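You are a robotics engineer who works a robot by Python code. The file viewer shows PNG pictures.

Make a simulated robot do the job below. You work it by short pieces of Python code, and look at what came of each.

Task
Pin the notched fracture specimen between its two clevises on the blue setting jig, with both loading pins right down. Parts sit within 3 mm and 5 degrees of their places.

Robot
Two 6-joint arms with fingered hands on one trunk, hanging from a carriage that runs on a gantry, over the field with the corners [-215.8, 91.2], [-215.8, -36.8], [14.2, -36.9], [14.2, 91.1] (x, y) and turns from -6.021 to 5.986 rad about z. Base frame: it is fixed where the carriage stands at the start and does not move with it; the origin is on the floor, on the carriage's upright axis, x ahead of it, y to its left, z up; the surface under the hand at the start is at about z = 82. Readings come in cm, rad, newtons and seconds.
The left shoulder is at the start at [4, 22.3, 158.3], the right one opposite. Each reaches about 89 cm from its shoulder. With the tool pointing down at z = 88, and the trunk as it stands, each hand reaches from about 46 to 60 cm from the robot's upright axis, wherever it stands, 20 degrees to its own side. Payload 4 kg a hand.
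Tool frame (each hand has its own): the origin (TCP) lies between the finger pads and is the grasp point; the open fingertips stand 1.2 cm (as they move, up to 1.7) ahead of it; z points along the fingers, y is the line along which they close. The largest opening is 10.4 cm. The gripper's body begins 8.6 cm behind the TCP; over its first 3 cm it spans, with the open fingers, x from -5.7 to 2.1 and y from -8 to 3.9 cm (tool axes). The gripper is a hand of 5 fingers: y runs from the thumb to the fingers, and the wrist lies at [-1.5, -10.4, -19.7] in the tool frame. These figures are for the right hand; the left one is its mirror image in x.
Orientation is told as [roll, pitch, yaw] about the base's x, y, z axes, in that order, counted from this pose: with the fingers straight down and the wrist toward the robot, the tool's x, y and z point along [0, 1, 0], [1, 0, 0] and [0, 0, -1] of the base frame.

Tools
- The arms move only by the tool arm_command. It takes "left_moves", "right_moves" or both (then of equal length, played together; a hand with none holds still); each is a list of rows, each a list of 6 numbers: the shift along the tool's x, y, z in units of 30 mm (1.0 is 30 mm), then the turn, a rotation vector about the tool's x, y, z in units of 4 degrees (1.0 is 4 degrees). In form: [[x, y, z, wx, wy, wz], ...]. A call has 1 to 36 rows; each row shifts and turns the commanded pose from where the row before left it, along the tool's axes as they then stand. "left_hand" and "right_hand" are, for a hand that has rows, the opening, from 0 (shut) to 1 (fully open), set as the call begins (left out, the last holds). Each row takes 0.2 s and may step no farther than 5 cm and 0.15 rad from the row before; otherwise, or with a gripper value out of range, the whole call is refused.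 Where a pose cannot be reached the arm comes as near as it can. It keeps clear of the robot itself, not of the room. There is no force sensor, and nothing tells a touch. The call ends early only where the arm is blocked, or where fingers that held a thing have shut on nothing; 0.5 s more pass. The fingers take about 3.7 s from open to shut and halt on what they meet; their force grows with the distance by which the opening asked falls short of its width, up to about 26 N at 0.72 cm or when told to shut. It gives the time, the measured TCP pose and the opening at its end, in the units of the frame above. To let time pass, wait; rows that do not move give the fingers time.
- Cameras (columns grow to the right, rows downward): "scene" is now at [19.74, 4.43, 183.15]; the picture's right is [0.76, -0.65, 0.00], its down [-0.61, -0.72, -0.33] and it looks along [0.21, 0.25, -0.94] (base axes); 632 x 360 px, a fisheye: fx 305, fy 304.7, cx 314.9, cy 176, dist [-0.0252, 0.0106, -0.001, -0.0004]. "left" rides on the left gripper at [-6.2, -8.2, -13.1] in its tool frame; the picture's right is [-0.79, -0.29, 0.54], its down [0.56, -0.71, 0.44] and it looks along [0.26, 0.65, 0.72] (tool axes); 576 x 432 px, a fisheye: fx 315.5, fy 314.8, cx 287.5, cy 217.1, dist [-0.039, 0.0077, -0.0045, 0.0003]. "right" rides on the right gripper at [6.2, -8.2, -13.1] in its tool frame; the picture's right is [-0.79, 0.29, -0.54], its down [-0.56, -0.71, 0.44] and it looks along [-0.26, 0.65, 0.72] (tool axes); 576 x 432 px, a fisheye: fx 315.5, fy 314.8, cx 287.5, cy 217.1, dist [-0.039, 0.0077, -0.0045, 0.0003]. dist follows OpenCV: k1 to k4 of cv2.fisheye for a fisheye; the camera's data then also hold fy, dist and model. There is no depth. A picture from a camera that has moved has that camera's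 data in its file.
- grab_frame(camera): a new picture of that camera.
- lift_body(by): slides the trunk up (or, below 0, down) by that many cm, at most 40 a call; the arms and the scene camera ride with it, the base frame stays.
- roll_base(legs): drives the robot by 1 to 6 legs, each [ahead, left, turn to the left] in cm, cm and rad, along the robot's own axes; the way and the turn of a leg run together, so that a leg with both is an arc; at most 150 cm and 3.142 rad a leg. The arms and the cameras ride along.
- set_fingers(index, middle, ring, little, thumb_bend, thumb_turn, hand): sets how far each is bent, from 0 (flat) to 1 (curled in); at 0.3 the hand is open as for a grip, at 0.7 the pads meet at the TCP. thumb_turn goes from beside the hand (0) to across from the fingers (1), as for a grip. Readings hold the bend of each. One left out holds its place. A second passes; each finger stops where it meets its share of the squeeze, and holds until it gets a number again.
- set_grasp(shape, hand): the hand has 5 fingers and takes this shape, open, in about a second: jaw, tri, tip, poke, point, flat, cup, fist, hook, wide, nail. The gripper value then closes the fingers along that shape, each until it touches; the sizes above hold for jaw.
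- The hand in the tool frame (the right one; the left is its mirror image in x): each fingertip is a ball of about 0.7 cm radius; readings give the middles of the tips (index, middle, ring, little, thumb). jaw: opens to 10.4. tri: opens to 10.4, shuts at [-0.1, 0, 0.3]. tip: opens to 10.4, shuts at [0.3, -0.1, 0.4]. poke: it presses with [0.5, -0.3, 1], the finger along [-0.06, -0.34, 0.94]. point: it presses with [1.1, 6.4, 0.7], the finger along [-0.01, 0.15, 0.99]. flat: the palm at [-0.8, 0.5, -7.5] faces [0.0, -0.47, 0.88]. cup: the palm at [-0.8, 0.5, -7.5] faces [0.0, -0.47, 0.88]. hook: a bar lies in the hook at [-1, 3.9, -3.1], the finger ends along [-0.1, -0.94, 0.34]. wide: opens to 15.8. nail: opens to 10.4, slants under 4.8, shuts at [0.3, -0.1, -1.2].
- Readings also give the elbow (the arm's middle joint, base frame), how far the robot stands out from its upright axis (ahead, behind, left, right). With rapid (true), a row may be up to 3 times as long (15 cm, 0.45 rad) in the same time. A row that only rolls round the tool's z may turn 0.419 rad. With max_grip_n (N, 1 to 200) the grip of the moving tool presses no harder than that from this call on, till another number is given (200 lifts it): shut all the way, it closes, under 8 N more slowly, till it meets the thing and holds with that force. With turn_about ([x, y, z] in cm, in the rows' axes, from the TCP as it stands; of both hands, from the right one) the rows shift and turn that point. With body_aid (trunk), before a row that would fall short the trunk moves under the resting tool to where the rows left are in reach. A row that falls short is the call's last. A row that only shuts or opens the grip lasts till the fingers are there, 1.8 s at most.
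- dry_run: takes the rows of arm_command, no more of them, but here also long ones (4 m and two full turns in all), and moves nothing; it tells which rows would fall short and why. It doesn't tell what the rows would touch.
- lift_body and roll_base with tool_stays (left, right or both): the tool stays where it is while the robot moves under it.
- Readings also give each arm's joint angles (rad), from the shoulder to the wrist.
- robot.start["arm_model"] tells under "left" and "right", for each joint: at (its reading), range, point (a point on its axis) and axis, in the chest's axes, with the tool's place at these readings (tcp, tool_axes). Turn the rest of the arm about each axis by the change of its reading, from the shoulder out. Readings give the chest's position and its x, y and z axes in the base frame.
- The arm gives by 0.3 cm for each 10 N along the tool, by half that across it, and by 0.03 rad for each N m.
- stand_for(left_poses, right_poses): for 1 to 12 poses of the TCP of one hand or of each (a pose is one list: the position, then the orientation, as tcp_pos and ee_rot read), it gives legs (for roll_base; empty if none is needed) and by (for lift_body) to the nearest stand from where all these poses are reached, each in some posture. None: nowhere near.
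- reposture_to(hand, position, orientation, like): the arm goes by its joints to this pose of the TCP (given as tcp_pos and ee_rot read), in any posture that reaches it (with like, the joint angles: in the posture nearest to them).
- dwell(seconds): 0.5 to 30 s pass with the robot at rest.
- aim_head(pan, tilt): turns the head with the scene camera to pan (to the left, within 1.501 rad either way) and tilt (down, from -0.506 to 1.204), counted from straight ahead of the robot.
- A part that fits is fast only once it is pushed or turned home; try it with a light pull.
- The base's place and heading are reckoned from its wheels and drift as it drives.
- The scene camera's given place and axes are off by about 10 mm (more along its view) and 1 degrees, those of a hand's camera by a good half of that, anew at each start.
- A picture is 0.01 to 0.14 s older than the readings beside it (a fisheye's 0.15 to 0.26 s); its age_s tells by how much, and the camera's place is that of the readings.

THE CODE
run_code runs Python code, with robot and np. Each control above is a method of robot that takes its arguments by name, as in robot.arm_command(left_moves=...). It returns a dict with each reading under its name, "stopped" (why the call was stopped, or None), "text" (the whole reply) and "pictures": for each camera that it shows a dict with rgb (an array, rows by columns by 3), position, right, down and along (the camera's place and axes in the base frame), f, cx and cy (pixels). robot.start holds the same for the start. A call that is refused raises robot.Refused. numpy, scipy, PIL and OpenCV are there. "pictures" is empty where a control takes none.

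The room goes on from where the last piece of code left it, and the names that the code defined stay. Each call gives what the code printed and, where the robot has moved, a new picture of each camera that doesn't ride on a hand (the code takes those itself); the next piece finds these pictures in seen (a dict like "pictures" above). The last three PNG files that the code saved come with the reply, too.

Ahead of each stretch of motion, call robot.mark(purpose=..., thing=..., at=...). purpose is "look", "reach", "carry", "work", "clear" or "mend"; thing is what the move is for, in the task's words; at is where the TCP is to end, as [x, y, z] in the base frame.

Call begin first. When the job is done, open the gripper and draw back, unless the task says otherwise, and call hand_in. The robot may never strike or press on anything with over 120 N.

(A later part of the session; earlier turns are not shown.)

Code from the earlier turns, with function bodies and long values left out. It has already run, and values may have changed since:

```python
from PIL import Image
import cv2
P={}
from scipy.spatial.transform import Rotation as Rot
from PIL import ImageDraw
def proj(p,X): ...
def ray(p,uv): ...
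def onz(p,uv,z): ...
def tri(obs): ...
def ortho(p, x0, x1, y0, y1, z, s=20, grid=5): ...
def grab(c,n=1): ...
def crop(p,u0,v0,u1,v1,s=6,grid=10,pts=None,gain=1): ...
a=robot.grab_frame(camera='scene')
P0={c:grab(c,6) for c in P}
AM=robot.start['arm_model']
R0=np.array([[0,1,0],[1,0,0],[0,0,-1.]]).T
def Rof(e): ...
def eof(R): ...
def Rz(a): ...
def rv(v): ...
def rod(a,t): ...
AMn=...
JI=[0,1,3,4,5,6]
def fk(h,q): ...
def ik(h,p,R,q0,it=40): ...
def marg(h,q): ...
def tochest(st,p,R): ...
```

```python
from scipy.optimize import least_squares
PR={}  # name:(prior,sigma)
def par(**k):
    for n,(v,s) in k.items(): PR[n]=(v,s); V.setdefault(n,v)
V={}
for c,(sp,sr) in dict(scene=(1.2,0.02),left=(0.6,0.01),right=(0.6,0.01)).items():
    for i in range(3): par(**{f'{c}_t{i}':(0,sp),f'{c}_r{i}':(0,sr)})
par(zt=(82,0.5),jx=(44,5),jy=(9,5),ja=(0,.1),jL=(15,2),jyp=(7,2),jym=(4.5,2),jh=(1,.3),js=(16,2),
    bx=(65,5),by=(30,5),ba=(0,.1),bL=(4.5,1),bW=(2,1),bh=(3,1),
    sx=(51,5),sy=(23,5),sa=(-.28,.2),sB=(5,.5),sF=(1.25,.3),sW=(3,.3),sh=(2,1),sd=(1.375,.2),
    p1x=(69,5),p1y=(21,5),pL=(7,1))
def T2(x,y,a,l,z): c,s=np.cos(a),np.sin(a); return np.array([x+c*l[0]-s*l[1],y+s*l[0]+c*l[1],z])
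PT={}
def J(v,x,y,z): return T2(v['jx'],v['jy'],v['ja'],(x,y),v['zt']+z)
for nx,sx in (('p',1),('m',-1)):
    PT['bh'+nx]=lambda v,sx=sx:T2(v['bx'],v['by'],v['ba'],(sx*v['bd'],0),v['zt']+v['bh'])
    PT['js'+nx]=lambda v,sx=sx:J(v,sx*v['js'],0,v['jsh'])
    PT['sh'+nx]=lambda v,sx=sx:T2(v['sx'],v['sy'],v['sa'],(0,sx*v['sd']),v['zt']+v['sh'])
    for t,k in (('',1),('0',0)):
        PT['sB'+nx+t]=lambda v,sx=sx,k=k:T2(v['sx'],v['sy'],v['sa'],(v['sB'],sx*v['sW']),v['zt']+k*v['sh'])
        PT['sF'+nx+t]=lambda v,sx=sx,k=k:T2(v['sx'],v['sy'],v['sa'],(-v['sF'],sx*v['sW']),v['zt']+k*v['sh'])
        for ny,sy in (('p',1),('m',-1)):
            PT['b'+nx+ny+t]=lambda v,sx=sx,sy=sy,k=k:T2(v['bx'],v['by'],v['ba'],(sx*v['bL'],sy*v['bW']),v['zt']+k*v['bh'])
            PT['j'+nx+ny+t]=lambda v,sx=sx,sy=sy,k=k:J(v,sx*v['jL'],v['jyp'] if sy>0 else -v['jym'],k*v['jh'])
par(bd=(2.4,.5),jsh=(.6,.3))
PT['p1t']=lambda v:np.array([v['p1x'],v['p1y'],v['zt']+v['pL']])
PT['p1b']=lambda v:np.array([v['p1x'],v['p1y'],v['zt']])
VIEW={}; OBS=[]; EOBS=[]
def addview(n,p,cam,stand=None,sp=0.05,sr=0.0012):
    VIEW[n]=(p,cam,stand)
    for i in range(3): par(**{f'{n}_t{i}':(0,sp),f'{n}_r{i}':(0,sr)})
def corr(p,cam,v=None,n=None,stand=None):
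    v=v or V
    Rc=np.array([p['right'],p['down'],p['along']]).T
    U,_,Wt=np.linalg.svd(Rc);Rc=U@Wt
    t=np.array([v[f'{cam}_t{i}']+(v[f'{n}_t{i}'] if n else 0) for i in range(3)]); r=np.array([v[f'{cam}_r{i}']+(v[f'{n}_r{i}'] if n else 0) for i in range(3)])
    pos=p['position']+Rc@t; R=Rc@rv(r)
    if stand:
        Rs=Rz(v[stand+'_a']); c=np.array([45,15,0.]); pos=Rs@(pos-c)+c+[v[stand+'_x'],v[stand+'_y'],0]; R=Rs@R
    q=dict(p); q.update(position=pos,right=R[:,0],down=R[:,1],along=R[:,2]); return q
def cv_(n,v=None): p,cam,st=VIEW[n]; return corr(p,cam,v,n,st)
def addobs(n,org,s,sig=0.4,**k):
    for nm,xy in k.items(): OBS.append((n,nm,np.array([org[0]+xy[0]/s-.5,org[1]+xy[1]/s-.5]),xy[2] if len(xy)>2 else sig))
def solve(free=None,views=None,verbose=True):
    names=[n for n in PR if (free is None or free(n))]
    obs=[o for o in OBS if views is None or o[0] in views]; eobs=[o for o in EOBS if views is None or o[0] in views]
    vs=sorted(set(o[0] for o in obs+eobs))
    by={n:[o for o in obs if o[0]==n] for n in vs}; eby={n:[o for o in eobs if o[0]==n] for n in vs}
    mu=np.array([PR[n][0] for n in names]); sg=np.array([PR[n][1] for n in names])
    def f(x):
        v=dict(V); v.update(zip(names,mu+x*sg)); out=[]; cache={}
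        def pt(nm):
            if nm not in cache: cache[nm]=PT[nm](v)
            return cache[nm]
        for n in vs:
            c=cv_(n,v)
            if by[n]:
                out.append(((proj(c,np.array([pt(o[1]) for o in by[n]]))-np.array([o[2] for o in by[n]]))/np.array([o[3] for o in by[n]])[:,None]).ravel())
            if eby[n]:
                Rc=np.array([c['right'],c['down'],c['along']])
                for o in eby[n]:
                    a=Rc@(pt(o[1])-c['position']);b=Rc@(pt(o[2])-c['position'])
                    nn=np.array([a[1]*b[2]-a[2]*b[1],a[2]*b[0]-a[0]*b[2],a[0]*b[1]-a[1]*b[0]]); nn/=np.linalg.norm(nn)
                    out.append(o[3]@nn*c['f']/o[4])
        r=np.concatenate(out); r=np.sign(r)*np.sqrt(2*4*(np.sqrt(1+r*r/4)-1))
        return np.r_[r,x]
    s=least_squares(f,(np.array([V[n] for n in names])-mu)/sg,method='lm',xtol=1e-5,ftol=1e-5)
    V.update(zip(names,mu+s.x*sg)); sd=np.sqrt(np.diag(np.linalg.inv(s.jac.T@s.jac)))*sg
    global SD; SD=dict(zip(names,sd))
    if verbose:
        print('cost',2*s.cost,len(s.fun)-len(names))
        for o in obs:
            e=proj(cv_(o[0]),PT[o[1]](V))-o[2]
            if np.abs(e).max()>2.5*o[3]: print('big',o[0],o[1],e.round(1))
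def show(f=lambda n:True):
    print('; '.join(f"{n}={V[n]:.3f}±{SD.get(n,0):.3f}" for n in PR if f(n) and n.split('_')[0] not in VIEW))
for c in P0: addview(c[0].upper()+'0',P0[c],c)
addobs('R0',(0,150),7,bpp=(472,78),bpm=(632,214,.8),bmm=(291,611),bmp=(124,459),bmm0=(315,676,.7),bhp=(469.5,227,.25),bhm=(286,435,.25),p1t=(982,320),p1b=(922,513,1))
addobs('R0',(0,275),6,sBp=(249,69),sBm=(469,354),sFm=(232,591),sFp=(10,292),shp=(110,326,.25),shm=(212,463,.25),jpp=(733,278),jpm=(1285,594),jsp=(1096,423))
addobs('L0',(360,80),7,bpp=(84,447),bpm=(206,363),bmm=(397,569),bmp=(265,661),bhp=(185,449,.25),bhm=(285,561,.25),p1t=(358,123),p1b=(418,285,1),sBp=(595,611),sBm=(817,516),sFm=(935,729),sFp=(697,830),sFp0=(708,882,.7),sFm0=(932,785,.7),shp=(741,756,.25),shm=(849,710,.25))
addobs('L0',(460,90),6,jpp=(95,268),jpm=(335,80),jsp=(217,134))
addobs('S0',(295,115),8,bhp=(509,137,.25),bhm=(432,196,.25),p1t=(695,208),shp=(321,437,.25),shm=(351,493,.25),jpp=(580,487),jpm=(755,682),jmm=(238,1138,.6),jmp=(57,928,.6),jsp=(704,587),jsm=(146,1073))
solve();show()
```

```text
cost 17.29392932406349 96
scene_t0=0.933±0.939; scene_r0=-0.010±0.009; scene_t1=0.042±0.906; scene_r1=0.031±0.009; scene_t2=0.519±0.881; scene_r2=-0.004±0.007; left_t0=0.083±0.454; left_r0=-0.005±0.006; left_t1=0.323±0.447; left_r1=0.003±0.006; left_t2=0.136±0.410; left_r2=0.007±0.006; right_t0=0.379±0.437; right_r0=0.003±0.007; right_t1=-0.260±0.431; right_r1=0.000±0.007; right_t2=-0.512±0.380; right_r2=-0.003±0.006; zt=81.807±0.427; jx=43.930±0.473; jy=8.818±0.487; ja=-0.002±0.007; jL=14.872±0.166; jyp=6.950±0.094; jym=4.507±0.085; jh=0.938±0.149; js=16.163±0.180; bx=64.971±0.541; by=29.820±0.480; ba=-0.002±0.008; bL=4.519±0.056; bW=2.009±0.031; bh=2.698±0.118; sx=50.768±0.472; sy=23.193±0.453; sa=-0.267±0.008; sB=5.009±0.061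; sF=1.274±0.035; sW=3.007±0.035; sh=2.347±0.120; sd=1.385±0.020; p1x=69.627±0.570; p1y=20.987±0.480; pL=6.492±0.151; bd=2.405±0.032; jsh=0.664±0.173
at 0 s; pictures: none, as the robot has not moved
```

```python
crop(P0['scene'],240,170,300,235,14,gain=1.6).save('a.png')
crop(P0['left'],500,115,576,215,11,gain=1.4).save('b.png')
Image.fromarray(P0['scene']['rgb']).resize((1580,900),Image.BICUBIC).save('c.png')
```

```text
at 0 s; pictures: a.png, b.png, c.png
```

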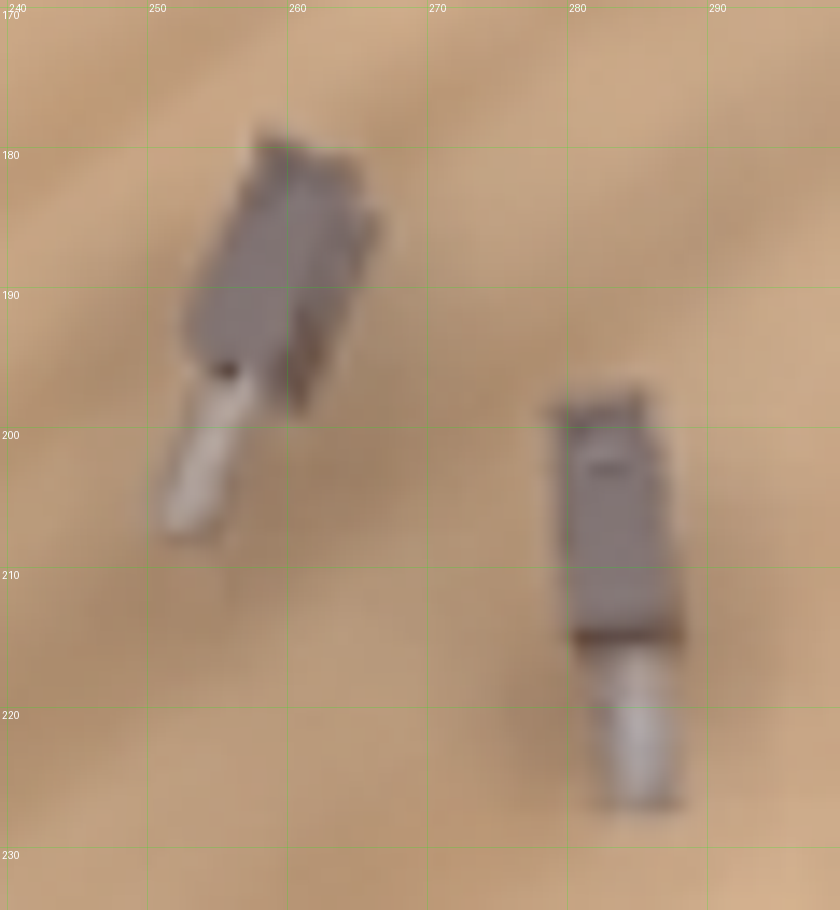

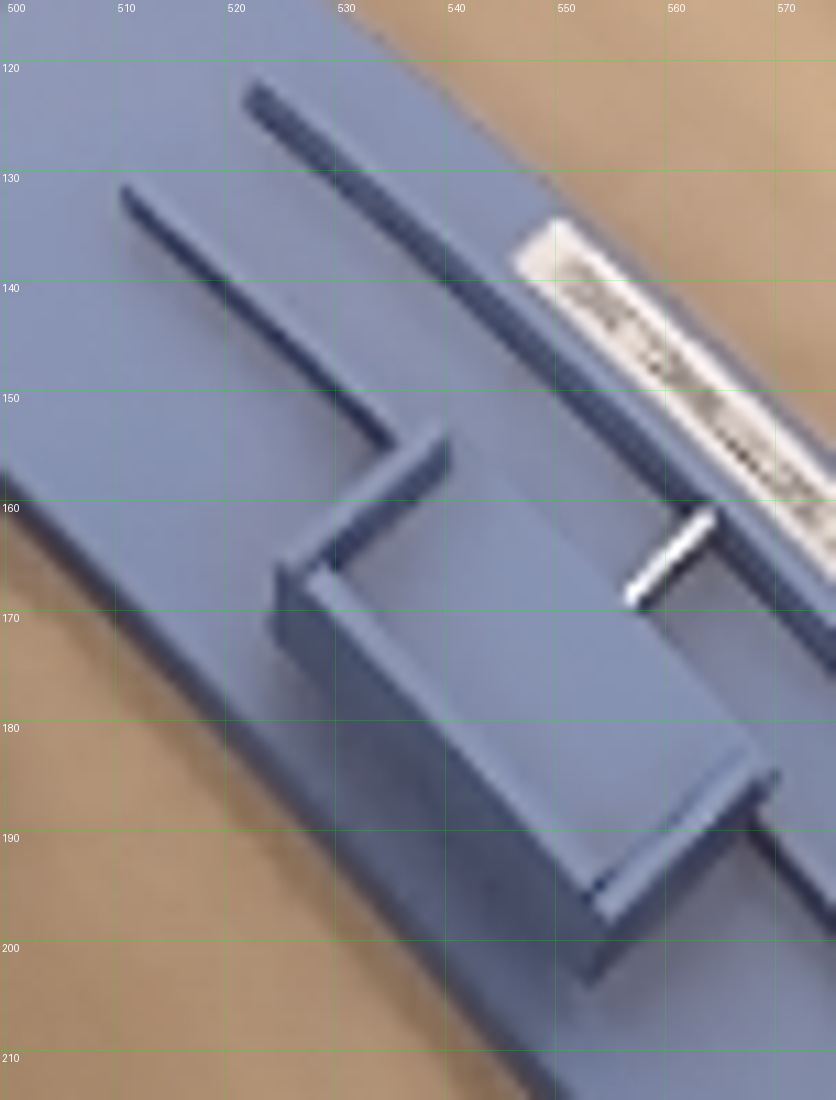

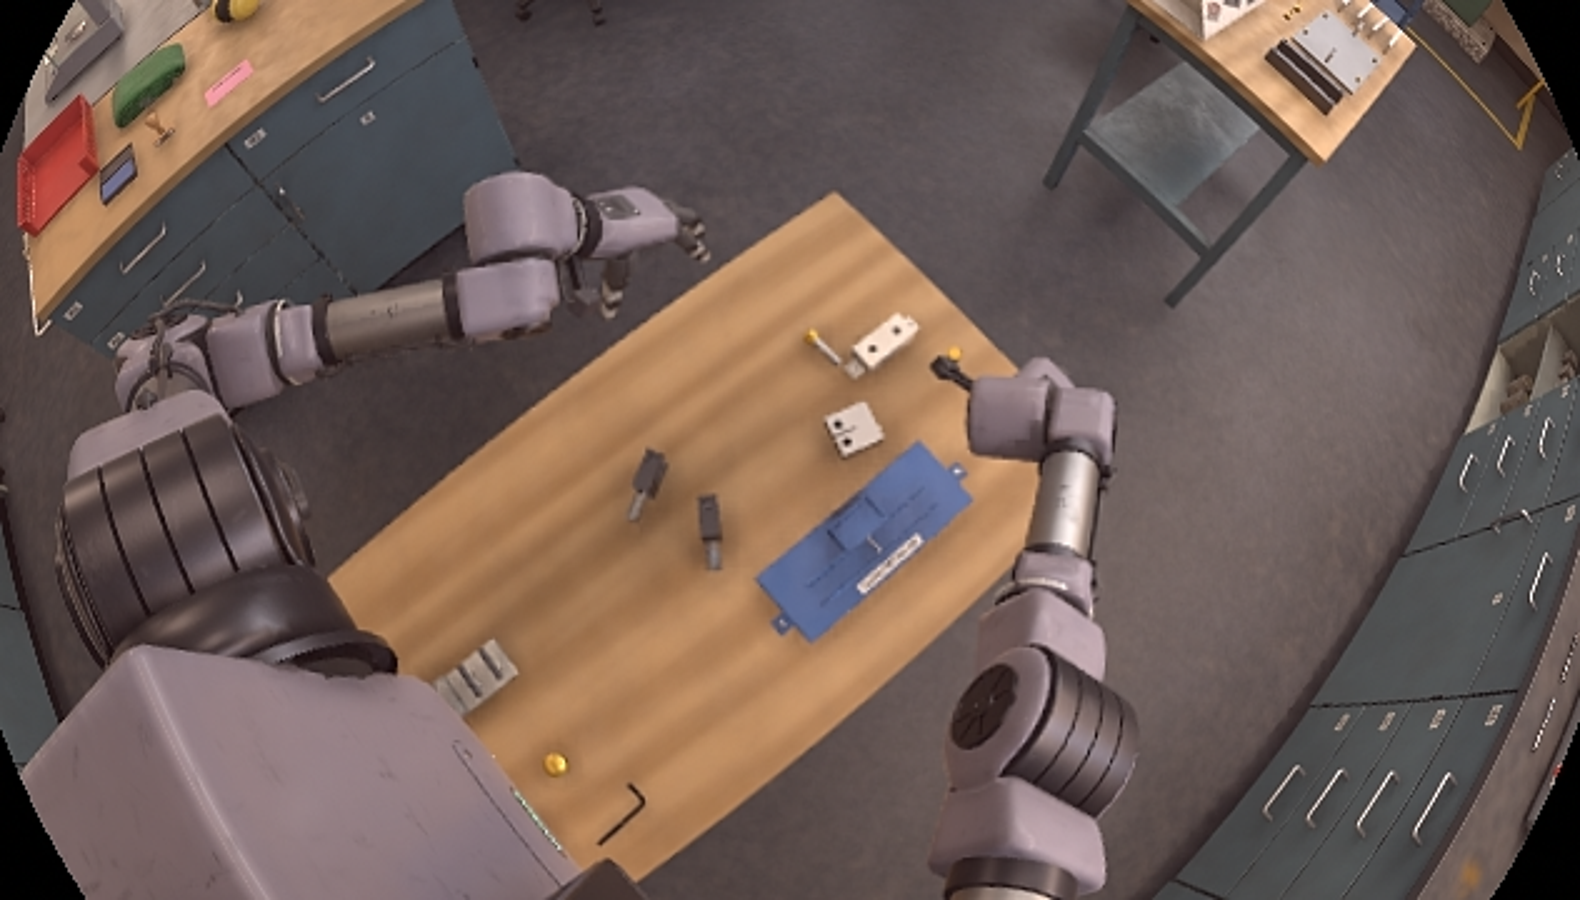

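```python
par(cAx=(28,3),cAy=(36,3),cAa=(.52,.2),cBx=(30,3),cBy=(26,3),cBa=(.98,.2),cF=(1.2,.5),cB=(4,1),cW=(1.2,.4),ch=(4.4,1),cAz=(0,1e-4),cBz=(0,1e-4))
def addclevis(k):
    for t,kk in (('',1),('0',0)):
        PT[k+'h'+t]=lambda v,kk=kk:T2(v[k+'x'],v[k+'y'],v[k+'a'],(0,0),v['zt']+v[k+'z']+kk*v['ch'])
        for ny,sy in (('p',1),('m',-1)):
            PT[k+'F'+ny+t]=lambda v,sy=sy,kk=kk:T2(v[k+'x'],v[k+'y'],v[k+'a'],(v['cF'],sy*v['cW']),v['zt']+v[k+'z']+kk*v['ch'])
            PT[k+'B'+ny+t]=lambda v,sy=sy,kk=kk:T2(v[k+'x'],v[k+'y'],v[k+'a'],(-v['cB'],sy*v['cW']),v['zt']+v[k+'z']+kk*v['ch'])
addclevis('cA');addclevis('cB')
addobs('L0',(460,280),8,cBFp=(562,298,.6),cBFm=(566,140),cBBm=(870,116),cBBp=(872,268,1),cBh=(642,210),cBFp0=(523,343),cBFm0=(529,190,.6),cAFm=(178,577),cAFp=(92,718),cABm=(457,730),cABp=(370,872),cAh=(200,682))
addobs('S0',(240,170),14,sig=.6,cBFp=(548,403),cBFm=(648,393),cBBp=(570,636),cBBm0=(688,645),cAFp=(258,125),cAFm=(355,158),cABp=(180,340),cAFm0=(385,215),cABm0=(305,420))
solve();show()
L=cv_('L0');Rr=cv_('R0');S=cv_('S0')
def cu(org,s,x,y): return np.array([org[0]+x/s-.5,org[1]+y/s-.5])
def jl(X): return np.r_[(Rz(-V['ja'])@(X-[V['jx'],V['jy'],V['zt']]))].round(2)
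X,e=tri([(L,cu((500,115),11,278,555)),(Rr,cu((0,275),6,520,870))]);print('nest corner top',jl(X),e)
X,e=tri([(L,cu((500,115),11,125,185)),(Rr,cu((0,275),6,882,643))]);print('rail+ end',jl(X),e)
X,e=tri([(L,cu((500,115),11,255,78)),(Rr,cu((0,275),6,1058,736))]);print('rail- end',jl(X),e)
X,e=tri([(L,cu((500,115),11,242,100)),(Rr,cu((0,275),6,1041,729))]);print('rail- end bottom',jl(X),e)
for nm,xy,z in [('nest bottom +x',(270,630),.95),('nest bottom -x',(588,990),.95),('nest top -x',(608,922),2.5),('front -x',(780,772),2.5),('front +x in',(445,432),2.5),('stop',(712,513),1.5)]:
    print(nm,jl(onz(L,cu((500,115),11,*xy),V['zt']+z)))
print('pin2 head',onz(L,cu((360,80),7,157,908),V['zt']+1),'tip',onz(L,cu((360,80),7,340,770),V['zt']+.55))
for nm,uv in [('corner',(834/2.5,191/2.5)),('brass',(555/2.5,765/2.5)),('rack',(500/2.5,660/2.5)),('key',(640/2.5,800/2.5)),('edge',(640/2.5,878/2.5))]: print(nm,onz(S,uv,82))
for nm,uv,z in [('cab right base',(1230/2.5,880/2.5),0),('cab right base2',(1500/2.5,400/2.5),0),('cab left base',(520/2.5,165/2.5),0),('table2',(1322/2.5,162/2.5),85)]: print(nm,onz(S,uv,z))
```

```text
cost 32.484721220465524 138
scene_t0=1.038±0.879; scene_r0=-0.013±0.008; scene_t1=-0.235±0.831; scene_r1=0.030±0.009; scene_t2=0.456±0.846; scene_r2=-0.003±0.007; left_t0=0.161±0.435; left_r0=-0.004±0.006; left_t1=0.368±0.432; left_r1=0.003±0.005; left_t2=0.141±0.399; left_r2=0.007±0.006; right_t0=0.393±0.428; right_r0=0.003±0.006; right_t1=-0.237±0.423; right_r1=0.001±0.007; right_t2=-0.518±0.376; right_r2=-0.004±0.006; zt=81.826±0.424; jx=43.906±0.452; jy=8.784±0.469; ja=-0.002±0.007; jL=14.874±0.163; jyp=6.948±0.094; jym=4.506±0.084; jh=0.935±0.144; js=16.164±0.177; bx=64.943±0.523; by=29.772±0.465; ba=-0.002±0.008; bL=4.516±0.054; bW=2.007±0.031; bh=2.697±0.116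; sx=50.749±0.456; sy=23.154±0.438; sa=-0.268±0.008; sB=5.008±0.060; sF=1.274±0.034; sW=3.005±0.035; sh=2.338±0.111; sd=1.384±0.020; p1x=69.596±0.553; p1y=20.946±0.468; pL=6.491±0.150; bd=2.403±0.032; jsh=0.661±0.168; cAx=28.175±0.444; cAy=36.184±0.451; cAa=0.515±0.010; cBx=30.067±0.437; cBy=26.601±0.440; cBa=0.977±0.012; cF=1.292±0.052; cB=4.248±0.070; cW=1.227±0.023; ch=4.506±0.226; cAz=0.000±0.000; cBz=0.000±0.000
nest corner top [3.55 5.7  2.98] [array([-0.3,  0. ]), array([0.2, 0.5])]
rail+ end [10.43  1.88  1.69] [array([-0.,  0.]), array([0. , 0.1])]
rail- end [10.39 -1.5   1.73] [array([ 0., -0.]), array([-0., -0.])]
rail- end bottom [10.41 -1.22  1.4 ] [array([ 0.2, -0. ]), array([-0.2, -0.4])]
nest bottom +x [3.59 5.58 0.95]
nest bottom -x [-3.67  5.66  0.95]
nest top -x [-3.56  5.51  2.5 ]
front -x [-3.77  1.61  2.5 ]
front +x in [3.44 1.71 2.5 ]
stop [ 0.02 -1.45  1.5 ]
pin2 head [57.6374861  37.2677269  82.82599042] tip [58.12545674 31.71469329 82.37599042]
corner [78.66514255 55.28180195 82.        ]
brass [-8.35229999 12.76945493 82.        ]
rack [-5.60412994 28.63977675 82.        ]
key [-2.13707914  2.21400077 82.        ]
edge [-9.41770731 -6.128186   82.        ]
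cab right base [  74.66012368 -127.87410858    0.        ]
cab right base2 [ 297.46676768 -126.59242524    0.        ]
cab left base [ 59.18356299 170.57860561   0.        ]
table2 [174.10355778   0.58622995  85.        ]
at 0 s; pictures: none, as the robot has not moved
```

```python
import time,itertools
D=np.radians
def Y(a): return Rof([0,0,D(a)])
def tilt(h,yaw,t):
    # t>0: index side down
    s=1 if h=='right' else -1
    return Y(yaw)@rv([0,-s*D(t),0])
print(tilt('right',0,30)[:,0], tilt('left',0,30)[:,0])
def seeds(h):
    return [np.array([.3,.4,0,1.3,a,b,c]) for a,b,c in [(0,-.6,0),(0,.6,0),(1.8,.8,-1.8),(-1.8,.8,1.8),(1.8,-.8,-1.8),(-1.8,-.8,1.8),(1.5,1,1),(-1.5,-1,-1),(1.5,-1,1),(-1.5,1,-1)]]
def allik(h,st,p,R):
    pc,Rc=tochest(st,p,R);out=[]
    for s in seeds(h):
        q,e=ik(h,pc,Rc,s,30); q=(q+np.pi)%(2*np.pi)-np.pi
        if e<1e-3 and marg(h,q).min()>0 and not any(np.abs(q-o).max()<.05 for o in out): out.append(q)
    return out
def interp(a,b,n):
    w=Rot.from_matrix(b[1]@a[1].T).as_rotvec()
    return [(np.array(a[0])+(np.array(b[0])-a[0])*t,rv(w*t)@a[1]) for t in np.arange(1,n+1)/n]
def track(h,st,q,poses):
    m=9;qs=[q]
    for p,R in poses:
        q2,e=ik(h,*tochest(st,p,R),q,15)
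        if e>1e-3: return -1,qs
        q=q2;qs.append(q);m=min(m,marg(h,q).min(),abs(q[5]))
    return m,qs
def job(h,st,keys):
    best=(-2,None);poses=[]
    for a,b in zip(keys[:-1],keys[1:]): poses+=interp(a,b,5)
    for q in allik(h,st,*keys[0]):
        m,qs=track(h,st,q,poses); m=min(m,marg(h,q).min(),abs(q[5]))
        if m>best[0]: best=(m,qs)
    return best
JOBS={
 'specR':('right',[([52.6,22.7,83.6],Y(-15)),([43.9,10.7,90],Y(90)),([43.9,10.7,85.5],Y(90))]),
 'specL':('left',[([52.6,22.7,83.6],Y(-105)),([43.9,10.7,90],Y(0)),([43.9,10.7,85.5],Y(0))]),
 'cB_R':('right',[([28.3,24,85.4],Y(-34)),([51,8.8,93],Y(90)),([48.4,8.8,86.4],Y(90))]),
 'cA_R':('right',[([25.5,34.7,85.4],Y(119.5)),([36,8.8,92],Y(90)),([39.4,8.8,86.4],Y(90))]),
 'cA_L':('left',[([25.5,34.7,85.4],Y(-60.5)),([36,8.8,92],Y(-90)),([39.4,8.8,86.4],Y(-90))]),
 'p1R':('right',[([69.6,21,87.6],Y(40)),([45.3,8.8,95],Y(70)),([45.3,8.8,88],Y(70))]),
 'p1L':('left',[([69.6,21,87.6],Y(-30)),([45.3,8.8,95],Y(-70)),([45.3,8.8,88],Y(-70))]),
}
for yw in (-90,-45,0):
    JOBS[f'p2L{yw}']=('left',[([57.6,37.3,83],tilt('left',5,-28)),([42.5,8.8,95],tilt('left',yw,62)),([42.5,8.8,88],tilt('left',yw,62))])
t=time.time()
for st in [(0,0,0,135),(0,15,0,135),(5,15,0,130),(0,0,.4,130),(5,0,.4,130),(5,10,.2,130),(10,-15,.8,130),(-5,20,0,130),(0,25,-.1,135)]:
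    print(st,{k:round(job(h,st,keys)[0],2) for k,(h,keys) in JOBS.items()})
print(time.time()-t)
for uv in [(515/2.5,790/2.5),(560/2.5,850/2.5),(430/2.5,680/2.5),(140/2.5,648/2.5)]:
    d=ray(S,uv);print([ (S['position']+d*(x-S['position'][0])/d[0]).round(1) for x in (6,9,12)])
```

```text
[ 0.         0.8660254 -0.5      ] [0.        0.8660254 0.5      ]
(0, 0, 0, 135) {'specR': -2, 'specL': np.float64(-0.25), 'cB_R': -2, 'cA_R': -2, 'cA_L': np.float64(0.18), 'p1R': -2, 'p1L': np.float64(0.32), 'p2L-90': np.float64(0.38), 'p2L-45': np.float64(-0.44), 'p2L0': np.float64(-0.43)}
(0, 15, 0, 135) {'specR': -2, 'specL': np.float64(-0.63), 'cB_R': -2, 'cA_R': -2, 'cA_L': np.float64(-0.08), 'p1R': -2, 'p1L': np.float64(-0.07), 'p2L-90': np.float64(-0.21), 'p2L-45': -1, 'p2L0': np.float64(-0.5)}
(5, 15, 0, 130) {'specR': -2, 'specL': -1, 'cB_R': -2, 'cA_R': -2, 'cA_L': np.float64(-0.28), 'p1R': -2, 'p1L': np.float64(-0.6), 'p2L-90': np.float64(-1.26), 'p2L-45': -1, 'p2L0': np.float64(-0.87)}
(0, 0, 0.4, 130) {'specR': -2, 'specL': -2, 'cB_R': -2, 'cA_R': -2, 'cA_L': np.float64(-0.12), 'p1R': np.float64(-0.06), 'p1L': -2, 'p2L-90': np.float64(-0.06), 'p2L-45': -1, 'p2L0': -1}
(5, 0, 0.4, 130) {'specR': -2, 'specL': np.float64(-0.61), 'cB_R': -2, 'cA_R': -2, 'cA_L': np.float64(-0.19), 'p1R': np.float64(-0.26), 'p1L': np.float64(-0.08), 'p2L-90': np.float64(-0.06), 'p2L-45': -1, 'p2L0': -1}
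(5, 10, 0.2, 130) {'specR': -2, 'specL': -1, 'cB_R': -2, 'cA_R': -2, 'cA_L': np.float64(-0.35), 'p1R': np.float64(-0.12), 'p1L': -2, 'p2L-90': np.float64(-0.46), 'p2L-45': -1, 'p2L0': -1}
(10, -15, 0.8, 130) {'specR': -2, 'specL': -2, 'cB_R': -2, 'cA_R': -2, 'cA_L': np.float64(-0.35), 'p1R': np.float64(-0.39), 'p1L': -2, 'p2L-90': -2, 'p2L-45': -2, 'p2L0': -2}
(-5, 20, 0, 130) {'specR': -2, 'specL': np.float64(-0.63), 'cB_R': -2, 'cA_R': -2, 'cA_L': np.float64(-0.17), 'p1R': -2, 'p1L': -2, 'p2L-90': np.float64(-0.83), 'p2L-45': -1, 'p2L0': -1}
(0, 25, -0.1, 135) {'specR': -2, 'specL': np.float64(-0.63), 'cB_R': -2, 'cA_R': -2, 'cA_L': np.float64(-0.26), 'p1R': -2, 'p1L': np.float64(-0.45), 'p2L-90': np.float64(-0.85), 'p2L-45': np.float64(-0.67), 'p2L0': -1}
2.830979585647583
[array([  6. ,   7.9, 141.5]), array([  9. ,   7.1, 149.9]), array([ 12. ,   6.3, 158.3])]
[array([  6. ,   3.7, 141.9]), array([  9. ,   3.8, 150.2]), array([ 12. ,   3.9, 158.5])]
[array([  6. ,  15.5, 142.4]), array([  9. ,  13.2, 150.6]), array([ 12. ,  10.9, 158.8])]
[array([  6. ,  15.5, 165.2]), array([  9. ,  13.2, 168.8]), array([ 12. ,  10.9, 172.4])]
at 0 s; pictures: none, as the robot has not moved
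```

```python
def bfk(h,q):
    m=AMn[h];N=len(q);R=np.tile(np.eye(3),(N,1,1));t=np.zeros((N,3));pts=[];axs=[]
    for i in JI:
        a=m['ax'][i];pts.append(R@m['pt'][i]+t);axs.append(R@a)
        K=np.array([[0,-a[2],a[1]],[a[2],0,-a[0]],[-a[1],a[0],0]]);th=(q[:,i]-m['at'][i])[:,None,None]
        Ri=np.eye(3)+np.sin(th)*K+(1-np.cos(th))*(K@K)
        t=t+np.einsum('nij,nj->ni',R,m['pt'][i]-Ri@m['pt'][i]);R=R@Ri
    return R@m['tcp']+t,R@m['R'],np.stack(pts,1),np.stack(axs,1)
def bik(h,p,R,q,it):
    q=q.copy()
    for k in range(it):
        pp,RR,pts,axs=bfk(h,q)
        e=np.c_[(p-pp)/30,Rot.from_matrix(R@RR.transpose(0,2,1)).as_rotvec()]
        Jt=np.concatenate([np.cross(axs,pp[:,None]-pts)/30,axs],2)
        dq=(Jt@np.linalg.solve(Jt.transpose(0,2,1)@Jt+1e-4*np.eye(6),e[...,None]))[...,0]
        dq*=np.minimum(1,.5/np.maximum(np.abs(dq).max(1),1e-9))[:,None]; q[:,JI]+=dq
    return q,np.linalg.norm(e,axis=1)
def bmarg(h,q):
    r=AMn[h]['rng'][JI]; m=np.minimum(q[:,JI]-r[:,0],r[:,1]-q[:,JI]); m[:,2]-=0.25; m[:,1]*=2
    return np.minimum(m.min(1),np.abs(q[:,5]))
def bjob(h,ST,keys):
    Rb=Rot.from_euler('z',ST[:,2:3]).as_matrix().transpose(0,2,1)
    def tc(p,R): return np.einsum('nij,nj->ni',Rb,np.array(p)-ST[:,[0,1,3]]),Rb@R
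    poses=[]
    for a,b in zip(keys[:-1],keys[1:]): poses+=interp(a,b,6 if np.linalg.norm(np.array(a[0])-b[0])>12 else 1)
    best=np.full(len(ST),-2.)
    for s in seeds(h)[:6]:
        q,e=bik(h,*tc(*keys[0]),np.tile(s,(len(ST),1)),14); q=(q+np.pi)%(2*np.pi)-np.pi
        m=np.where(e<3e-3,bmarg(h,q),-2)
        for p,R in poses:
            q,e=bik(h,*tc(p,R),q,5); m=np.minimum(m,np.where(e<3e-3,bmarg(h,q),-2))
        best=np.maximum(best,m)
    return best
JB={}
for h in ('left','right'):
    for y in (-195,-105,-15,75): JB[('spec',h,y)]=[([52.6,22.7,83.6],Y(y)),([43.9,10.7,90],Y(y+105)),([43.9,10.7,85.5],Y(y+105))]
    for y in (-34,146): JB[('cB',h,y)]=[([28.3,24,85.4],Y(y)),([52,8.8,93],Y(y+124)),([48.4,8.8,86.4],Y(y+124))]
    for y in (-60,120): JB[('cA',h,y)]=[([25.5,34.7,85.4],Y(y)),([36,8.8,92],Y(y-30)),([39.4,8.8,86.4],Y(y-30))]
    for y in (-90,90): JB[('p1',h,y)]=[([69.6,21,87.6],Y(y/2)),([45.3,8.8,95],Y(y*.8)),([45.3,8.8,88],Y(y*.8))]
    for y in (-90,-45,0,45,90):
        JB[('p2',h,y)]=[([57.6,37.3,83],tilt(h,5,-28 if h=='left' else 52)),([42.5,8.8,95],tilt(h,y,62 if h=='left' else -38)),([42.5,8.8,88],tilt(h,y,62 if h=='left' else -38))]
rng=np.random.default_rng(0);N=1200
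ST=np.c_[rng.uniform(-10,14,N),rng.uniform(-36,75,N),np.zeros(N),rng.uniform(118,155,N)]
ST[:,2]=np.arctan2(20-ST[:,1],46-ST[:,0])+rng.uniform(-1.1,1.1,N)
t=time.time();RES={k:bjob(k[1],ST,v) for k,v in JB.items()};print(time.time()-t)
def summarize(ST,RES,hands,top=6):
    tot=np.min([np.max([v for k,v in RES.items() if k[0]==j and k[1] in hands],0) for j in ('spec','cA','cB','p1','p2')],0)
    for i in np.argsort(-tot)[:top]:
        print(ST[i].round(2),tot[i].round(2),' '.join(f'{k[0]}{k[1][0].upper()}{k[2]}:{v[i]:.2f}' for k,v in RES.items() if v[i]>0.1))
for hs in (('left',),('right',),('left','right')): print(hs);summarize(ST,RES,hs)
```

```text
43.601296186447144
('left',)
[  0.88  -1.85  -0.31 146.09] 0.22 specL-105:0.41 specL-15:0.20 cBL-34:0.27 cAL-60:0.22 p1L-90:0.28 p2L-90:0.18 p2L-45:0.28
[ 10.86  53.59  -1.79 154.94] 0.19 specL-195:0.41 specL-105:0.20 cBL146:0.42 cAL-60:0.26 p1L-90:0.33 p2L-90:0.19
[ -0.29  44.75  -1.31 146.39] 0.16 specL-195:0.28 specL-105:0.65 cBL146:0.16 cAL-60:0.27 p1L-90:0.48 p2L-90:0.27 p2L-45:0.17
[ -4.65  54.39  -1.52 140.46] 0.16 specL-105:0.46 cBL146:0.16 cAL-60:0.16 p1L-90:0.51 p2L-90:0.22 p2L-45:0.22
[  4.79  74.    -1.76 134.89] 0.15 specL-105:0.40 cBL146:0.15 cAL-60:0.24 p1L-90:0.76 p2L-90:0.41
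[  1.91  71.45  -1.61 137.28] 0.15 specL-105:0.26 cBL146:0.15 cAL-60:0.21 p1L-90:0.69 p2L-90:0.44
('right',)
[ 1.0450e+01  5.7270e+01 -2.0000e-02  1.4505e+02] 0.23 specR-105:0.45 specR-15:0.46 cBR-34:0.29 cAR120:0.44 p1R-90:0.42 p1R90:0.32 p2R-90:0.23 p2R0:0.23
[ -0.61  56.78   0.2  139.71] 0.21 specR-105:0.36 specR-15:0.53 cBR-34:0.21 cAR120:0.52 p1R-90:0.41 p2R-90:0.31
[ -0.32  47.02   0.23 140.37] 0.15 specR-105:0.30 specR-15:0.48 cBR-34:0.15 cAR120:0.41 p1R-90:0.27 p1R90:0.42 p2R-90:0.26 p2R-45:0.20 p2R45:0.26
[  9.67  42.61   0.43 149.92] 0.13 specR-105:0.27 specR-15:0.41 specR75:0.26 cBR-34:0.25 cAR120:0.13 p1R-90:0.30 p1R90:0.16 p2R-90:0.16
[7.0100e+00 5.0690e+01 8.0000e-02 1.4679e+02] 0.11 specR-105:0.44 specR-15:0.57 cBR-34:0.32 cAR120:0.47 p1R-90:0.41 p1R90:0.27 p2R-90:0.11 p2R45:0.11
[ -5.41  49.19   0.26 136.3 ] 0.09 specR-105:0.27 specR-15:0.52 cAR120:0.39 p1R-90:0.20 p2R-90:0.22 p2R45:0.38
('left', 'right')
[ 1.0450e+01  5.7270e+01 -2.0000e-02  1.4505e+02] 0.23 specR-105:0.45 specR-15:0.46 cBR-34:0.29 cAR120:0.44 p1R-90:0.42 p1R90:0.32 p2R-90:0.23 p2R0:0.23
[  0.88  -1.85  -0.31 146.09] 0.22 specL-105:0.41 specL-15:0.20 cBL-34:0.27 cAL-60:0.22 p1L-90:0.28 p2L-90:0.18 p2L-45:0.28
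[ -0.61  56.78   0.2  139.71] 0.21 specR-105:0.36 specR-15:0.53 cBR-34:0.21 cAR120:0.52 p1R-90:0.41 p2R-90:0.31
[ 10.86  53.59  -1.79 154.94] 0.19 specL-195:0.41 specL-105:0.20 cBL146:0.42 cAL-60:0.26 p1L-90:0.33 p2L-90:0.19
[ -0.29  44.75  -1.31 146.39] 0.16 specL-195:0.28 specL-105:0.65 cBL146:0.16 cAL-60:0.27 p1L-90:0.48 p2L-90:0.27 p2L-45:0.17
[ -4.65  54.39  -1.52 140.46] 0.16 specL-105:0.46 cBL146:0.16 cAL-60:0.16 p1L-90:0.51 p2L-90:0.22 p2L-45:0.22
at 0 s; pictures: none, as the robot has not moved
```

```python
def bsv(h,q):
    pp,RR,pts,axs=bfk(h,q); Jt=np.concatenate([np.cross(axs,pp[:,None]-pts)/30,axs],2); return np.linalg.svd(Jt,compute_uv=False)[:,-1]
def chain(h,ST,keys,q0,detail=False):
    Rb=Rot.from_euler('z',ST[:,2:3]).as_matrix().transpose(0,2,1)
    def tc(p,R): return np.einsum('nij,nj->ni',Rb,np.array(p)-ST[:,[0,1,3]]),Rb@R
    q=np.tile(q0,(len(ST),1)); p0,Rs,_,_=bfk(h,q); p1,R1=tc(*keys[0]); w=Rot.from_matrix(R1@Rs.transpose(0,2,1)).as_rotvec()
    M=[]
    def sc(q,e): return np.where(e<3e-3,np.minimum(bmarg2(h,q),bsv(h,q)*3),-2)
    m=9
    for t in np.arange(1,9)/8:
        q,e=bik(h,p0+(p1-p0)*t,Rot.from_rotvec(w*t).as_matrix()@Rs,q,6); m=np.minimum(m,sc(q,e))
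    M.append(m)
    if detail: print(0,q[0].round(2),m.round(2))
    for i,(a,b) in enumerate(zip(keys[:-1],keys[1:])):
        m=9
        for p,R in interp(a,b,8 if np.linalg.norm(np.array(a[0])-b[0])>12 else 2):
            q,e=bik(h,*tc(p,R),q,6); m=np.minimum(m,sc(q,e))
        M.append(m)
        if detail: print(i+1,b[0],q[0].round(2),m.round(2),bsv(h,q).round(2))
    return np.array(M)
def bmarg2(h,q):
    r=AMn[h]['rng'][JI]; m=np.minimum(q[:,JI]-r[:,0],r[:,1]-q[:,JI]); m[:,1]*=2
    return m.min(1)
def KEYS(y2=-60,y1=-80): return [([52.6,22.7,94],Y(-105)),([52.6,22.7,83.6],Y(-105)),([52.6,22.7,89],Y(-105)),([43.9,10.7,89],Y(0)),([43.9,10.7,85.5],Y(0)),([43.9,10.7,92],Y(0)),
 ([28.3,24,92],Y(-34)),([28.3,24,85.4],Y(-34)),([28.3,24,92],Y(-34)),([52,8.8,92],Y(90)),([52,8.8,86.4],Y(90)),([48.4,8.8,86.4],Y(90)),([48.4,8.8,92],Y(90)),
 ([25.5,34.7,92],Y(-60)),([25.5,34.7,85.4],Y(-60)),([36,8.8,90],Y(-90)),([39.4,8.8,86.4],Y(-90)),([39.4,8.8,92],Y(-90)),
 ([57.6,39,90],tilt('left',5,-28)),([57.6,37.3,83],tilt('left',5,-28)),([57.6,37.3,92],tilt('left',5,-28)),([42.5,8.8,95],tilt('left',y2,62)),([42.5,8.8,88],tilt('left',y2,62)),([42.5,8.8,97],tilt('left',y2,62)),
 ([69.6,21,95],Y(-60)),([69.6,21,87.6],Y(-60)),([69.6,21,95],Y(-60)),([45.3,8.8,95],Y(y1)),([45.3,8.8,88],Y(y1))]
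N=1500
ST=np.c_[rng.uniform(-10,14,N),rng.uniform(-25,25,N),np.zeros(N),rng.uniform(135,152,N)]
ST[:,2]=np.arctan2(20-ST[:,1],46-ST[:,0])+rng.uniform(-1.4,-.5,N)
q0=np.array(robot.start['left_joint angles'])
np.set_printoptions(suppress=True,linewidth=200)
M=chain('left',ST,KEYS(),q0); tot=M.min(0)
for i in np.argsort(-tot)[:10]: print(ST[i].round(2),tot[i].round(2),M[:,i].argmin())
chain('left',ST[[np.argmax(tot)]],KEYS(),q0,True);
```

```text
[ -4.14  17.03  -0.62 144.67] -0.02 23
[ -7.04  17.86  -0.7  144.18] -0.03 13
[ -0.05  10.21  -0.58 149.18] -0.04 13
[  1.3   11.82  -0.54 147.53] -0.05 13
[  4.23  13.07  -0.47 151.74] -0.09 9
[  8.52   6.12  -0.45 150.65] -0.1 13
[ -3.74  20.61  -0.71 142.9 ] -0.1 23
[  0.25   8.94  -0.6  147.97] -0.13 13
[ -2.48  11.94  -0.53 142.94] -0.14 24
[ -3.07  16.39  -0.62 142.59] -0.14 23
0 [ 0.08  0.59  0.    1.6   1.19 -1.44 -1.21] [0.45]
1 [52.6, 22.7, 83.6] [ 0.19  0.44  0.    1.2   1.09 -1.33 -1.51] [0.61] [0.29]
2 [52.6, 22.7, 89] [ 0.12  0.51  0.    1.43  1.13 -1.4  -1.34] [0.61] [0.35]
3 [43.9, 10.7, 89] [-0.13 -0.29  0.    1.62 -0.71 -0.98  0.75] [0.22] [0.36]
4 [43.9, 10.7, 85.5] [-0.12 -0.26  0.    1.49 -0.74 -0.89  0.85] [0.26] [0.33]
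5 [43.9, 10.7, 92] [-0.13 -0.32  0.    1.72 -0.7  -1.05  0.67] [0.16] [0.38]
6 [28.3, 24, 92] [-0.78 -0.16  0.    2.25 -0.05 -0.82 -0.11] [0.16] [0.35]
7 [28.3, 24, 85.4] [-0.72 -0.12  0.    2.01 -0.06 -0.63 -0.05] [0.38] [0.4]
8 [28.3, 24, 92] [-0.78 -0.16  0.    2.25 -0.05 -0.82 -0.11] [0.26] [0.35]
9 [52, 8.8, 92] [ 0.57 -0.2   0.    0.79 -0.64 -1.82  2.31] [0.07] [0.27]
10 [52, 8.8, 86.4] [ 0.66 -0.18  0.    0.44 -0.59 -1.61  2.46] [0.28] [0.14]
11 [48.4, 8.8, 86.4] [ 0.51 -0.23  0.    0.69 -0.65 -1.71  2.42] [0.3] [0.23]
12 [48.4, 8.8, 92] [ 0.46 -0.25  0.    0.95 -0.7  -1.87  2.29] [0.13] [0.33]
13 [25.5, 34.7, 92] [-1.13  0.55  0.    2.25  0.33 -0.43 -0.11] [0.02] [0.24]
14 [25.5, 34.7, 85.4] [-0.97  0.41  0.    2.06  0.56 -0.45 -0.45] [0.11] [0.29]
15 [36, 8.8, 90] [-0.16 -0.07  0.    1.92  0.46 -1.38 -0.98] [0.27] [0.4]
16 [39.4, 8.8, 86.4] [-0.08  0.    0.    1.72  0.54 -1.28 -1.02] [0.68] [0.44]
17 [39.4, 8.8, 92] [-0.09  0.    0.    1.9   0.52 -1.43 -0.93] [0.58] [0.4]
18 [57.6, 39, 90] [-0.46  0.77  0.    1.55  0.49 -0.32  1.08] [0.5] [0.17]
19 [57.6, 37.3, 83] [-0.27  0.59  0.    1.31  0.68 -0.3   0.68] [0.44] [0.15]
20 [57.6, 37.3, 92] [-0.48  0.79  0.    1.62  0.4  -0.38  1.2 ] [0.53] [0.19]
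21 [42.5, 8.8, 95] [-0.34 -0.37  0.    1.54 -1.8  -0.41  0.34] [0.07] [0.18]
22 [42.5, 8.8, 88] [-0.26 -0.25  0.    1.28 -2.05 -0.48  0.74] [0.2] [0.23]
23 [42.5, 8.8, 97] [-0.35 -0.41  0.    1.61 -1.73 -0.4   0.21] [-0.02] [0.17]
24 [69.6, 21, 95] [ 0.45  0.48  0.    1.12  0.84 -1.11 -0.73] [0.03] [0.28]
25 [69.6, 21, 87.6] [ 0.58  0.42  0.    0.71  0.9  -0.92 -1.  ] [0.42] [0.14]
26 [69.6, 21, 95] [ 0.45  0.48  0.    1.12  0.84 -1.11 -0.73] [0.68] [0.28]
27 [45.3, 8.8, 95] [ 0.01  0.08  0.    1.88  0.52 -1.4  -0.72] [0.6] [0.41]
28 [45.3, 8.8, 88] [ 0.01  0.07  0.    1.66  0.53 -1.22 -0.84] [0.7] [0.44]
at 0 s; pictures: none, as the robot has not moved
```

```python
N=3000
ST=np.c_[rng.uniform(-22,10,N),rng.uniform(-25,30,N),np.zeros(N),rng.uniform(128,152,N)]
ST[:,2]=np.arctan2(20-ST[:,1],46-ST[:,0])+rng.uniform(-1.4,-.5,N)
M=chain('left',ST,KEYS()[:18],q0); tot=M.min(0)
for i in np.argsort(-tot)[:12]: print(ST[i].round(2),tot[i].round(2),M[:,i].argmin())
chain('left',ST[[np.argmax(tot)]],KEYS()[:18],q0,True);
N=1200
ST2=np.c_[rng.uniform(-5,14,N),rng.uniform(-25,40,N),np.zeros(N),rng.uniform(125,152,N)]
ST2[:,2]=np.arctan2(20-ST2[:,1],46-ST2[:,0])+rng.uniform(-1.4,-.4,N)
for y2 in (-90,-45,0):
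    M=chain('left',ST2,KEYS(y2)[17:],np.array([-0.09,0,0,1.9,0.52,-1.43,-0.93])); tot=M.min(0)
    for i in np.argsort(-tot)[:5]: print(y2,ST2[i].round(2),tot[i].round(2),M[:,i].argmin())
```

```text
[ -1.2    6.7   -0.47 150.94] 0.07 13
[ -4.19  12.42  -0.57 148.43] 0.05 13
[ -2.14   3.64  -0.31 146.23] 0.05 13
[ -6.96  10.07  -0.48 145.04] 0.04 13
[  5.7   -4.53  -0.14 150.55] 0.03 12
[ -5.34  12.29  -0.56 146.4 ] 0.02 13
[ -1.41   8.14  -0.48 148.81] 0.01 13
[ -2.93   7.95  -0.57 150.6 ] 0.01 13
[ -5.98  22.46  -0.81 144.31] -0.01 13
[ -0.38  12.61  -0.49 147.57] -0.01 9
[  2.29   3.85  -0.28 149.04] -0.01 13
[ -7.2    9.39  -0.7  150.16] -0.02 13
0 [ 0.11  0.53  0.    1.38  1.17 -1.46 -1.52] [0.47]
1 [52.6, 22.7, 83.6] [ 0.36  0.39  0.    0.73  1.07 -1.3  -1.92] [0.41] [0.14]
2 [52.6, 22.7, 89] [ 0.19  0.46  0.    1.14  1.11 -1.4  -1.68] [0.6] [0.27]
3 [43.9, 10.7, 89] [-0.24 -0.2   0.    1.54 -0.61 -0.75  0.7 ] [0.41] [0.3]
4 [43.9, 10.7, 85.5] [-0.21 -0.17  0.    1.38 -0.68 -0.65  0.82] [0.44] [0.25]
5 [43.9, 10.7, 92] [-0.26 -0.22  0.    1.66 -0.58 -0.84  0.61] [0.36] [0.33]
6 [28.3, 24, 92] [-0.85  0.13  0.    2.05  0.16 -0.56 -0.11] [0.3] [0.4]
7 [28.3, 24, 85.4] [-0.74  0.1   0.    1.8   0.23 -0.42 -0.21] [0.36] [0.29]
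8 [28.3, 24, 92] [-0.85  0.13  0.    2.05  0.16 -0.56 -0.11] [0.3] [0.4]
9 [52, 8.8, 92] [ 0.41 -0.21  0.    0.83 -0.72 -1.65  2.25] [0.3] [0.29]
10 [52, 8.8, 86.4] [ 0.53 -0.18  0.    0.43 -0.69 -1.43  2.42] [0.4] [0.14]
11 [48.4, 8.8, 86.4] [ 0.37 -0.22  0.    0.68 -0.73 -1.52  2.37] [0.36] [0.24]
12 [48.4, 8.8, 92] [ 0.29 -0.25  0.    0.99 -0.77 -1.69  2.22] [0.3] [0.34]
13 [25.5, 34.7, 92] [-1.09  0.72  0.    2.01  0.92 -0.25 -0.64] [0.07] [0.15]
14 [25.5, 34.7, 85.4] [-0.89  0.58  0.    1.79  1.24 -0.37 -1.08] [0.17] [0.15]
15 [36, 8.8, 90] [-0.26  0.04  0.    1.81  0.63 -1.27 -1.19] [0.32] [0.42]
16 [39.4, 8.8, 86.4] [-0.14  0.08  0.    1.59  0.69 -1.19 -1.26] [0.77] [0.43]
17 [39.4, 8.8, 92] [-0.19  0.09  0.    1.8   0.67 -1.32 -1.14] [0.68] [0.42]
-90 [  3.79   2.04  -0.29 145.3 ] 0.32 6
-90 [  6.95   1.27  -0.32 145.54] 0.28 6
-90 [  7.67  -3.39  -0.16 146.7 ] 0.24 5
-90 [  7.91  -6.3   -0.08 145.24] 0.24 8
-90 [  9.45  -0.92  -0.26 144.64] 0.22 6
-45 [ -4.52  39.24  -1.15 146.9 ] 0.22 2
-45 [ -4.41  36.01  -1.11 144.32] 0.21 1
-45 [  7.97 -10.2   -0.23 143.75] 0.19 7
-45 [  2.75  -6.24  -0.39 146.22] 0.18 8
-45 [  3.62   5.1   -0.54 150.32] 0.15 1
0 [  2.75  -6.24  -0.39 146.22] 0.03 6
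0 [  1.63   7.46  -0.61 150.75] 0.02 6
0 [  2.5   30.35  -1.05 144.67] -0.01 1
0 [  1.28  34.2   -1.05 140.22] -0.02 5
0 [  3.62   5.1   -0.54 150.32] -0.07 6
at 0 s; pictures: none, as the robot has not moved
```

```python
def KEYS2(y2=-80,y1=-80): return [([52.6,22.7,94],Y(-105)),([52.6,22.7,83.6],Y(-105)),([52.6,22.7,89],Y(-105)),([43.9,10.7,89],Y(0)),([43.9,10.7,85.5],Y(0)),([43.9,10.7,90],Y(0)),
 ([25.5,34.7,90],Y(-60)),([25.5,34.7,85.4],Y(-60)),([25.5,34.7,91],Y(-60)),([35,8.8,91],Y(-90)),([39.4,8.8,86.4],Y(-90)),([39.4,8.8,91],Y(-90)),
 ([28.3,24,91],Y(-34)),([28.3,24,85.4],Y(-34)),([28.3,24,90],Y(-34)),([52,8.8,91],Y(90)),([52,8.8,86.4],Y(90)),([48.4,8.8,86.4],Y(90)),([48.4,8.8,91],Y(90)),
 ([57.6,39,90],tilt('left',5,-28)),([57.6,37.3,83],tilt('left',5,-28)),([57.6,37.3,92],tilt('left',5,-28)),([42.5,8.8,95],tilt('left',y2,62)),([42.5,8.8,88],tilt('left',y2,62)),([42.5,8.8,94],tilt('left',y2,62)),
 ([69.6,21,95],Y(-60)),([69.6,21,87.6],Y(-60)),([69.6,21,95],Y(-60)),([45.3,8.8,95],Y(y1)),([45.3,8.8,88],Y(y1))]
N=2000
ST=np.c_[rng.uniform(-8,9,N),rng.uniform(-16,8,N),rng.uniform(-.5,.1,N),rng.uniform(140,152,N)]
M=chain('left',ST,KEYS2(),q0); tot=M.min(0)
for i in np.argsort(-tot)[:12]: print(ST[i].round(2),tot[i].round(2),M[:,i].argmin())
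chain('left',ST[[np.argmax(tot)]],KEYS2(),q0,True);
for hd in (-.15,-.2,-.25,-.3):
    for z in (143,145,147): 
        M=chain('left',np.array([[0,0.2,hd,z]]),KEYS2(),q0);print(hd,z,M.min().round(2),M.argmin())
```

```text
[  2.     6.17  -0.46 150.58] 0.03 8
[  0.72   7.39  -0.39 146.76] 0.03 8
[  5.08   5.24  -0.37 149.31] 0.0 8
[  4.64   2.13  -0.27 148.97] -0.0 18
[  3.46   2.82  -0.34 148.8 ] -0.0 8
[  8.15  -5.6   -0.22 149.  ] -0.01 8
[  7.76  -4.59  -0.16 148.28] -0.01 18
[  8.    -5.04  -0.23 148.86] -0.02 8
[  6.1    1.97  -0.29 150.42] -0.02 23
[  8.62  -3.63  -0.22 148.74] -0.02 8
[  3.95   5.87  -0.4  148.31] -0.03 8
[  6.03  -2.    -0.2  147.46] -0.03 18
0 [ 0.    0.55  0.    1.52  1.19 -1.44 -1.46] [0.46]
1 [52.6, 22.7, 83.6] [ 0.18  0.4   0.    1.    1.09 -1.32 -1.81] [0.62] [0.23]
2 [52.6, 22.7, 89] [ 0.07  0.47  0.    1.31  1.13 -1.39 -1.61] [0.61] [0.32]
3 [43.9, 10.7, 89] [-0.33 -0.24  0.    1.61 -0.64 -0.73  0.67] [0.31] [0.28]
4 [43.9, 10.7, 85.5] [-0.3  -0.21  0.    1.45 -0.71 -0.63  0.8 ] [0.35] [0.24]
5 [43.9, 10.7, 90] [-0.33 -0.26  0.    1.65 -0.63 -0.75  0.64] [0.29] [0.3]
6 [25.5, 34.7, 90] [-1.09  0.65  0.    1.98  1.04 -0.26 -0.84] [0.06] [0.14]
7 [25.5, 34.7, 85.4] [-0.95  0.57  0.    1.82  1.26 -0.33 -1.14] [0.13] [0.13]
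8 [25.5, 34.7, 91] [-1.12  0.68  0.    2.01  0.98 -0.24 -0.77] [0.03] [0.14]
9 [35, 8.8, 91] [-0.37 -0.02  0.    1.94  0.58 -1.3  -1.21] [0.11] [0.39]
10 [39.4, 8.8, 86.4] [-0.23  0.04  0.    1.68  0.66 -1.2  -1.26] [0.7] [0.43]
11 [39.4, 8.8, 91] [-0.26  0.05  0.    1.85  0.64 -1.31 -1.17] [0.66] [0.41]
12 [28.3, 24, 91] [-0.91  0.09  0.    2.05  0.18 -0.5  -0.18] [0.25] [0.38]
13 [28.3, 24, 85.4] [-0.81  0.07  0.    1.84  0.24 -0.39 -0.26] [0.29] [0.28]
14 [28.3, 24, 90] [-0.89  0.08  0.    2.01  0.19 -0.48 -0.19] [0.26] [0.37]
15 [52, 8.8, 91] [ 0.31 -0.24  0.    0.94 -0.76 -1.66  2.23] [0.22] [0.33]
16 [52, 8.8, 86.4] [ 0.38 -0.22  0.    0.69 -0.73 -1.52  2.36] [0.34] [0.24]
17 [48.4, 8.8, 86.4] [ 0.26 -0.26  0.    0.85 -0.78 -1.56  2.33] [0.28] [0.3]
18 [48.4, 8.8, 91] [ 0.2  -0.29  0.    1.07 -0.82 -1.68  2.21] [0.23] [0.37]
19 [57.6, 39, 90] [-0.36  0.75  0.    1.35  1.26 -0.31  0.18] [0.34] [0.11]
20 [57.6, 37.3, 83] [-0.13  0.61  0.    1.    1.61 -0.37 -0.38] [0.29] [0.1]
21 [57.6, 37.3, 92] [-0.4   0.75  0.    1.46  1.01 -0.31  0.44] [0.35] [0.13]
22 [42.5, 8.8, 95] [-0.59 -0.27  0.    1.9   0.67 -0.2  -2.21] [0.16] [0.14]
23 [42.5, 8.8, 88] [-0.49 -0.09  0.    1.67  1.56 -0.08 -2.94] [0.06] [0.03]
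24 [42.5, 8.8, 94] [-0.57 -0.25  0.    1.87  0.72 -0.17 -2.25] [0.26] [0.13]
25 [69.6, 21, 95] [ 0.37  0.45  0.    1.09  0.94 -1.07 -0.95] [0.4] [0.27]
26 [69.6, 21, 87.6] [ 0.64  0.39  0.    0.42  1.06 -0.87 -1.39] [0.08] [0.03]
27 [69.6, 21, 95] [ 0.37  0.45  0.    1.09  0.94 -1.07 -0.95] [0.59] [0.27]
28 [45.3, 8.8, 95] [-0.17  0.11  0.    1.89  0.62 -1.31 -0.94] [0.63] [0.4]
29 [45.3, 8.8, 88] [-0.14  0.09  0.    1.64  0.65 -1.14 -1.08] [0.75] [0.42]
-0.15 143 -2.0 26
-0.15 145 -2.0 26
-0.15 147 -2.59 15
-0.2 143 -2.0 26
-0.2 145 -2.0 26
-0.2 147 -2.0 26
-0.25 143 -2.0 8
-0.25 145 -2.0 26
-0.25 147 -2.0 26
-0.3 143 -2.0 8
-0.3 145 -2.0 26
-0.3 147 -2.0 26
at 0 s; pictures: none, as the robot has not moved
```

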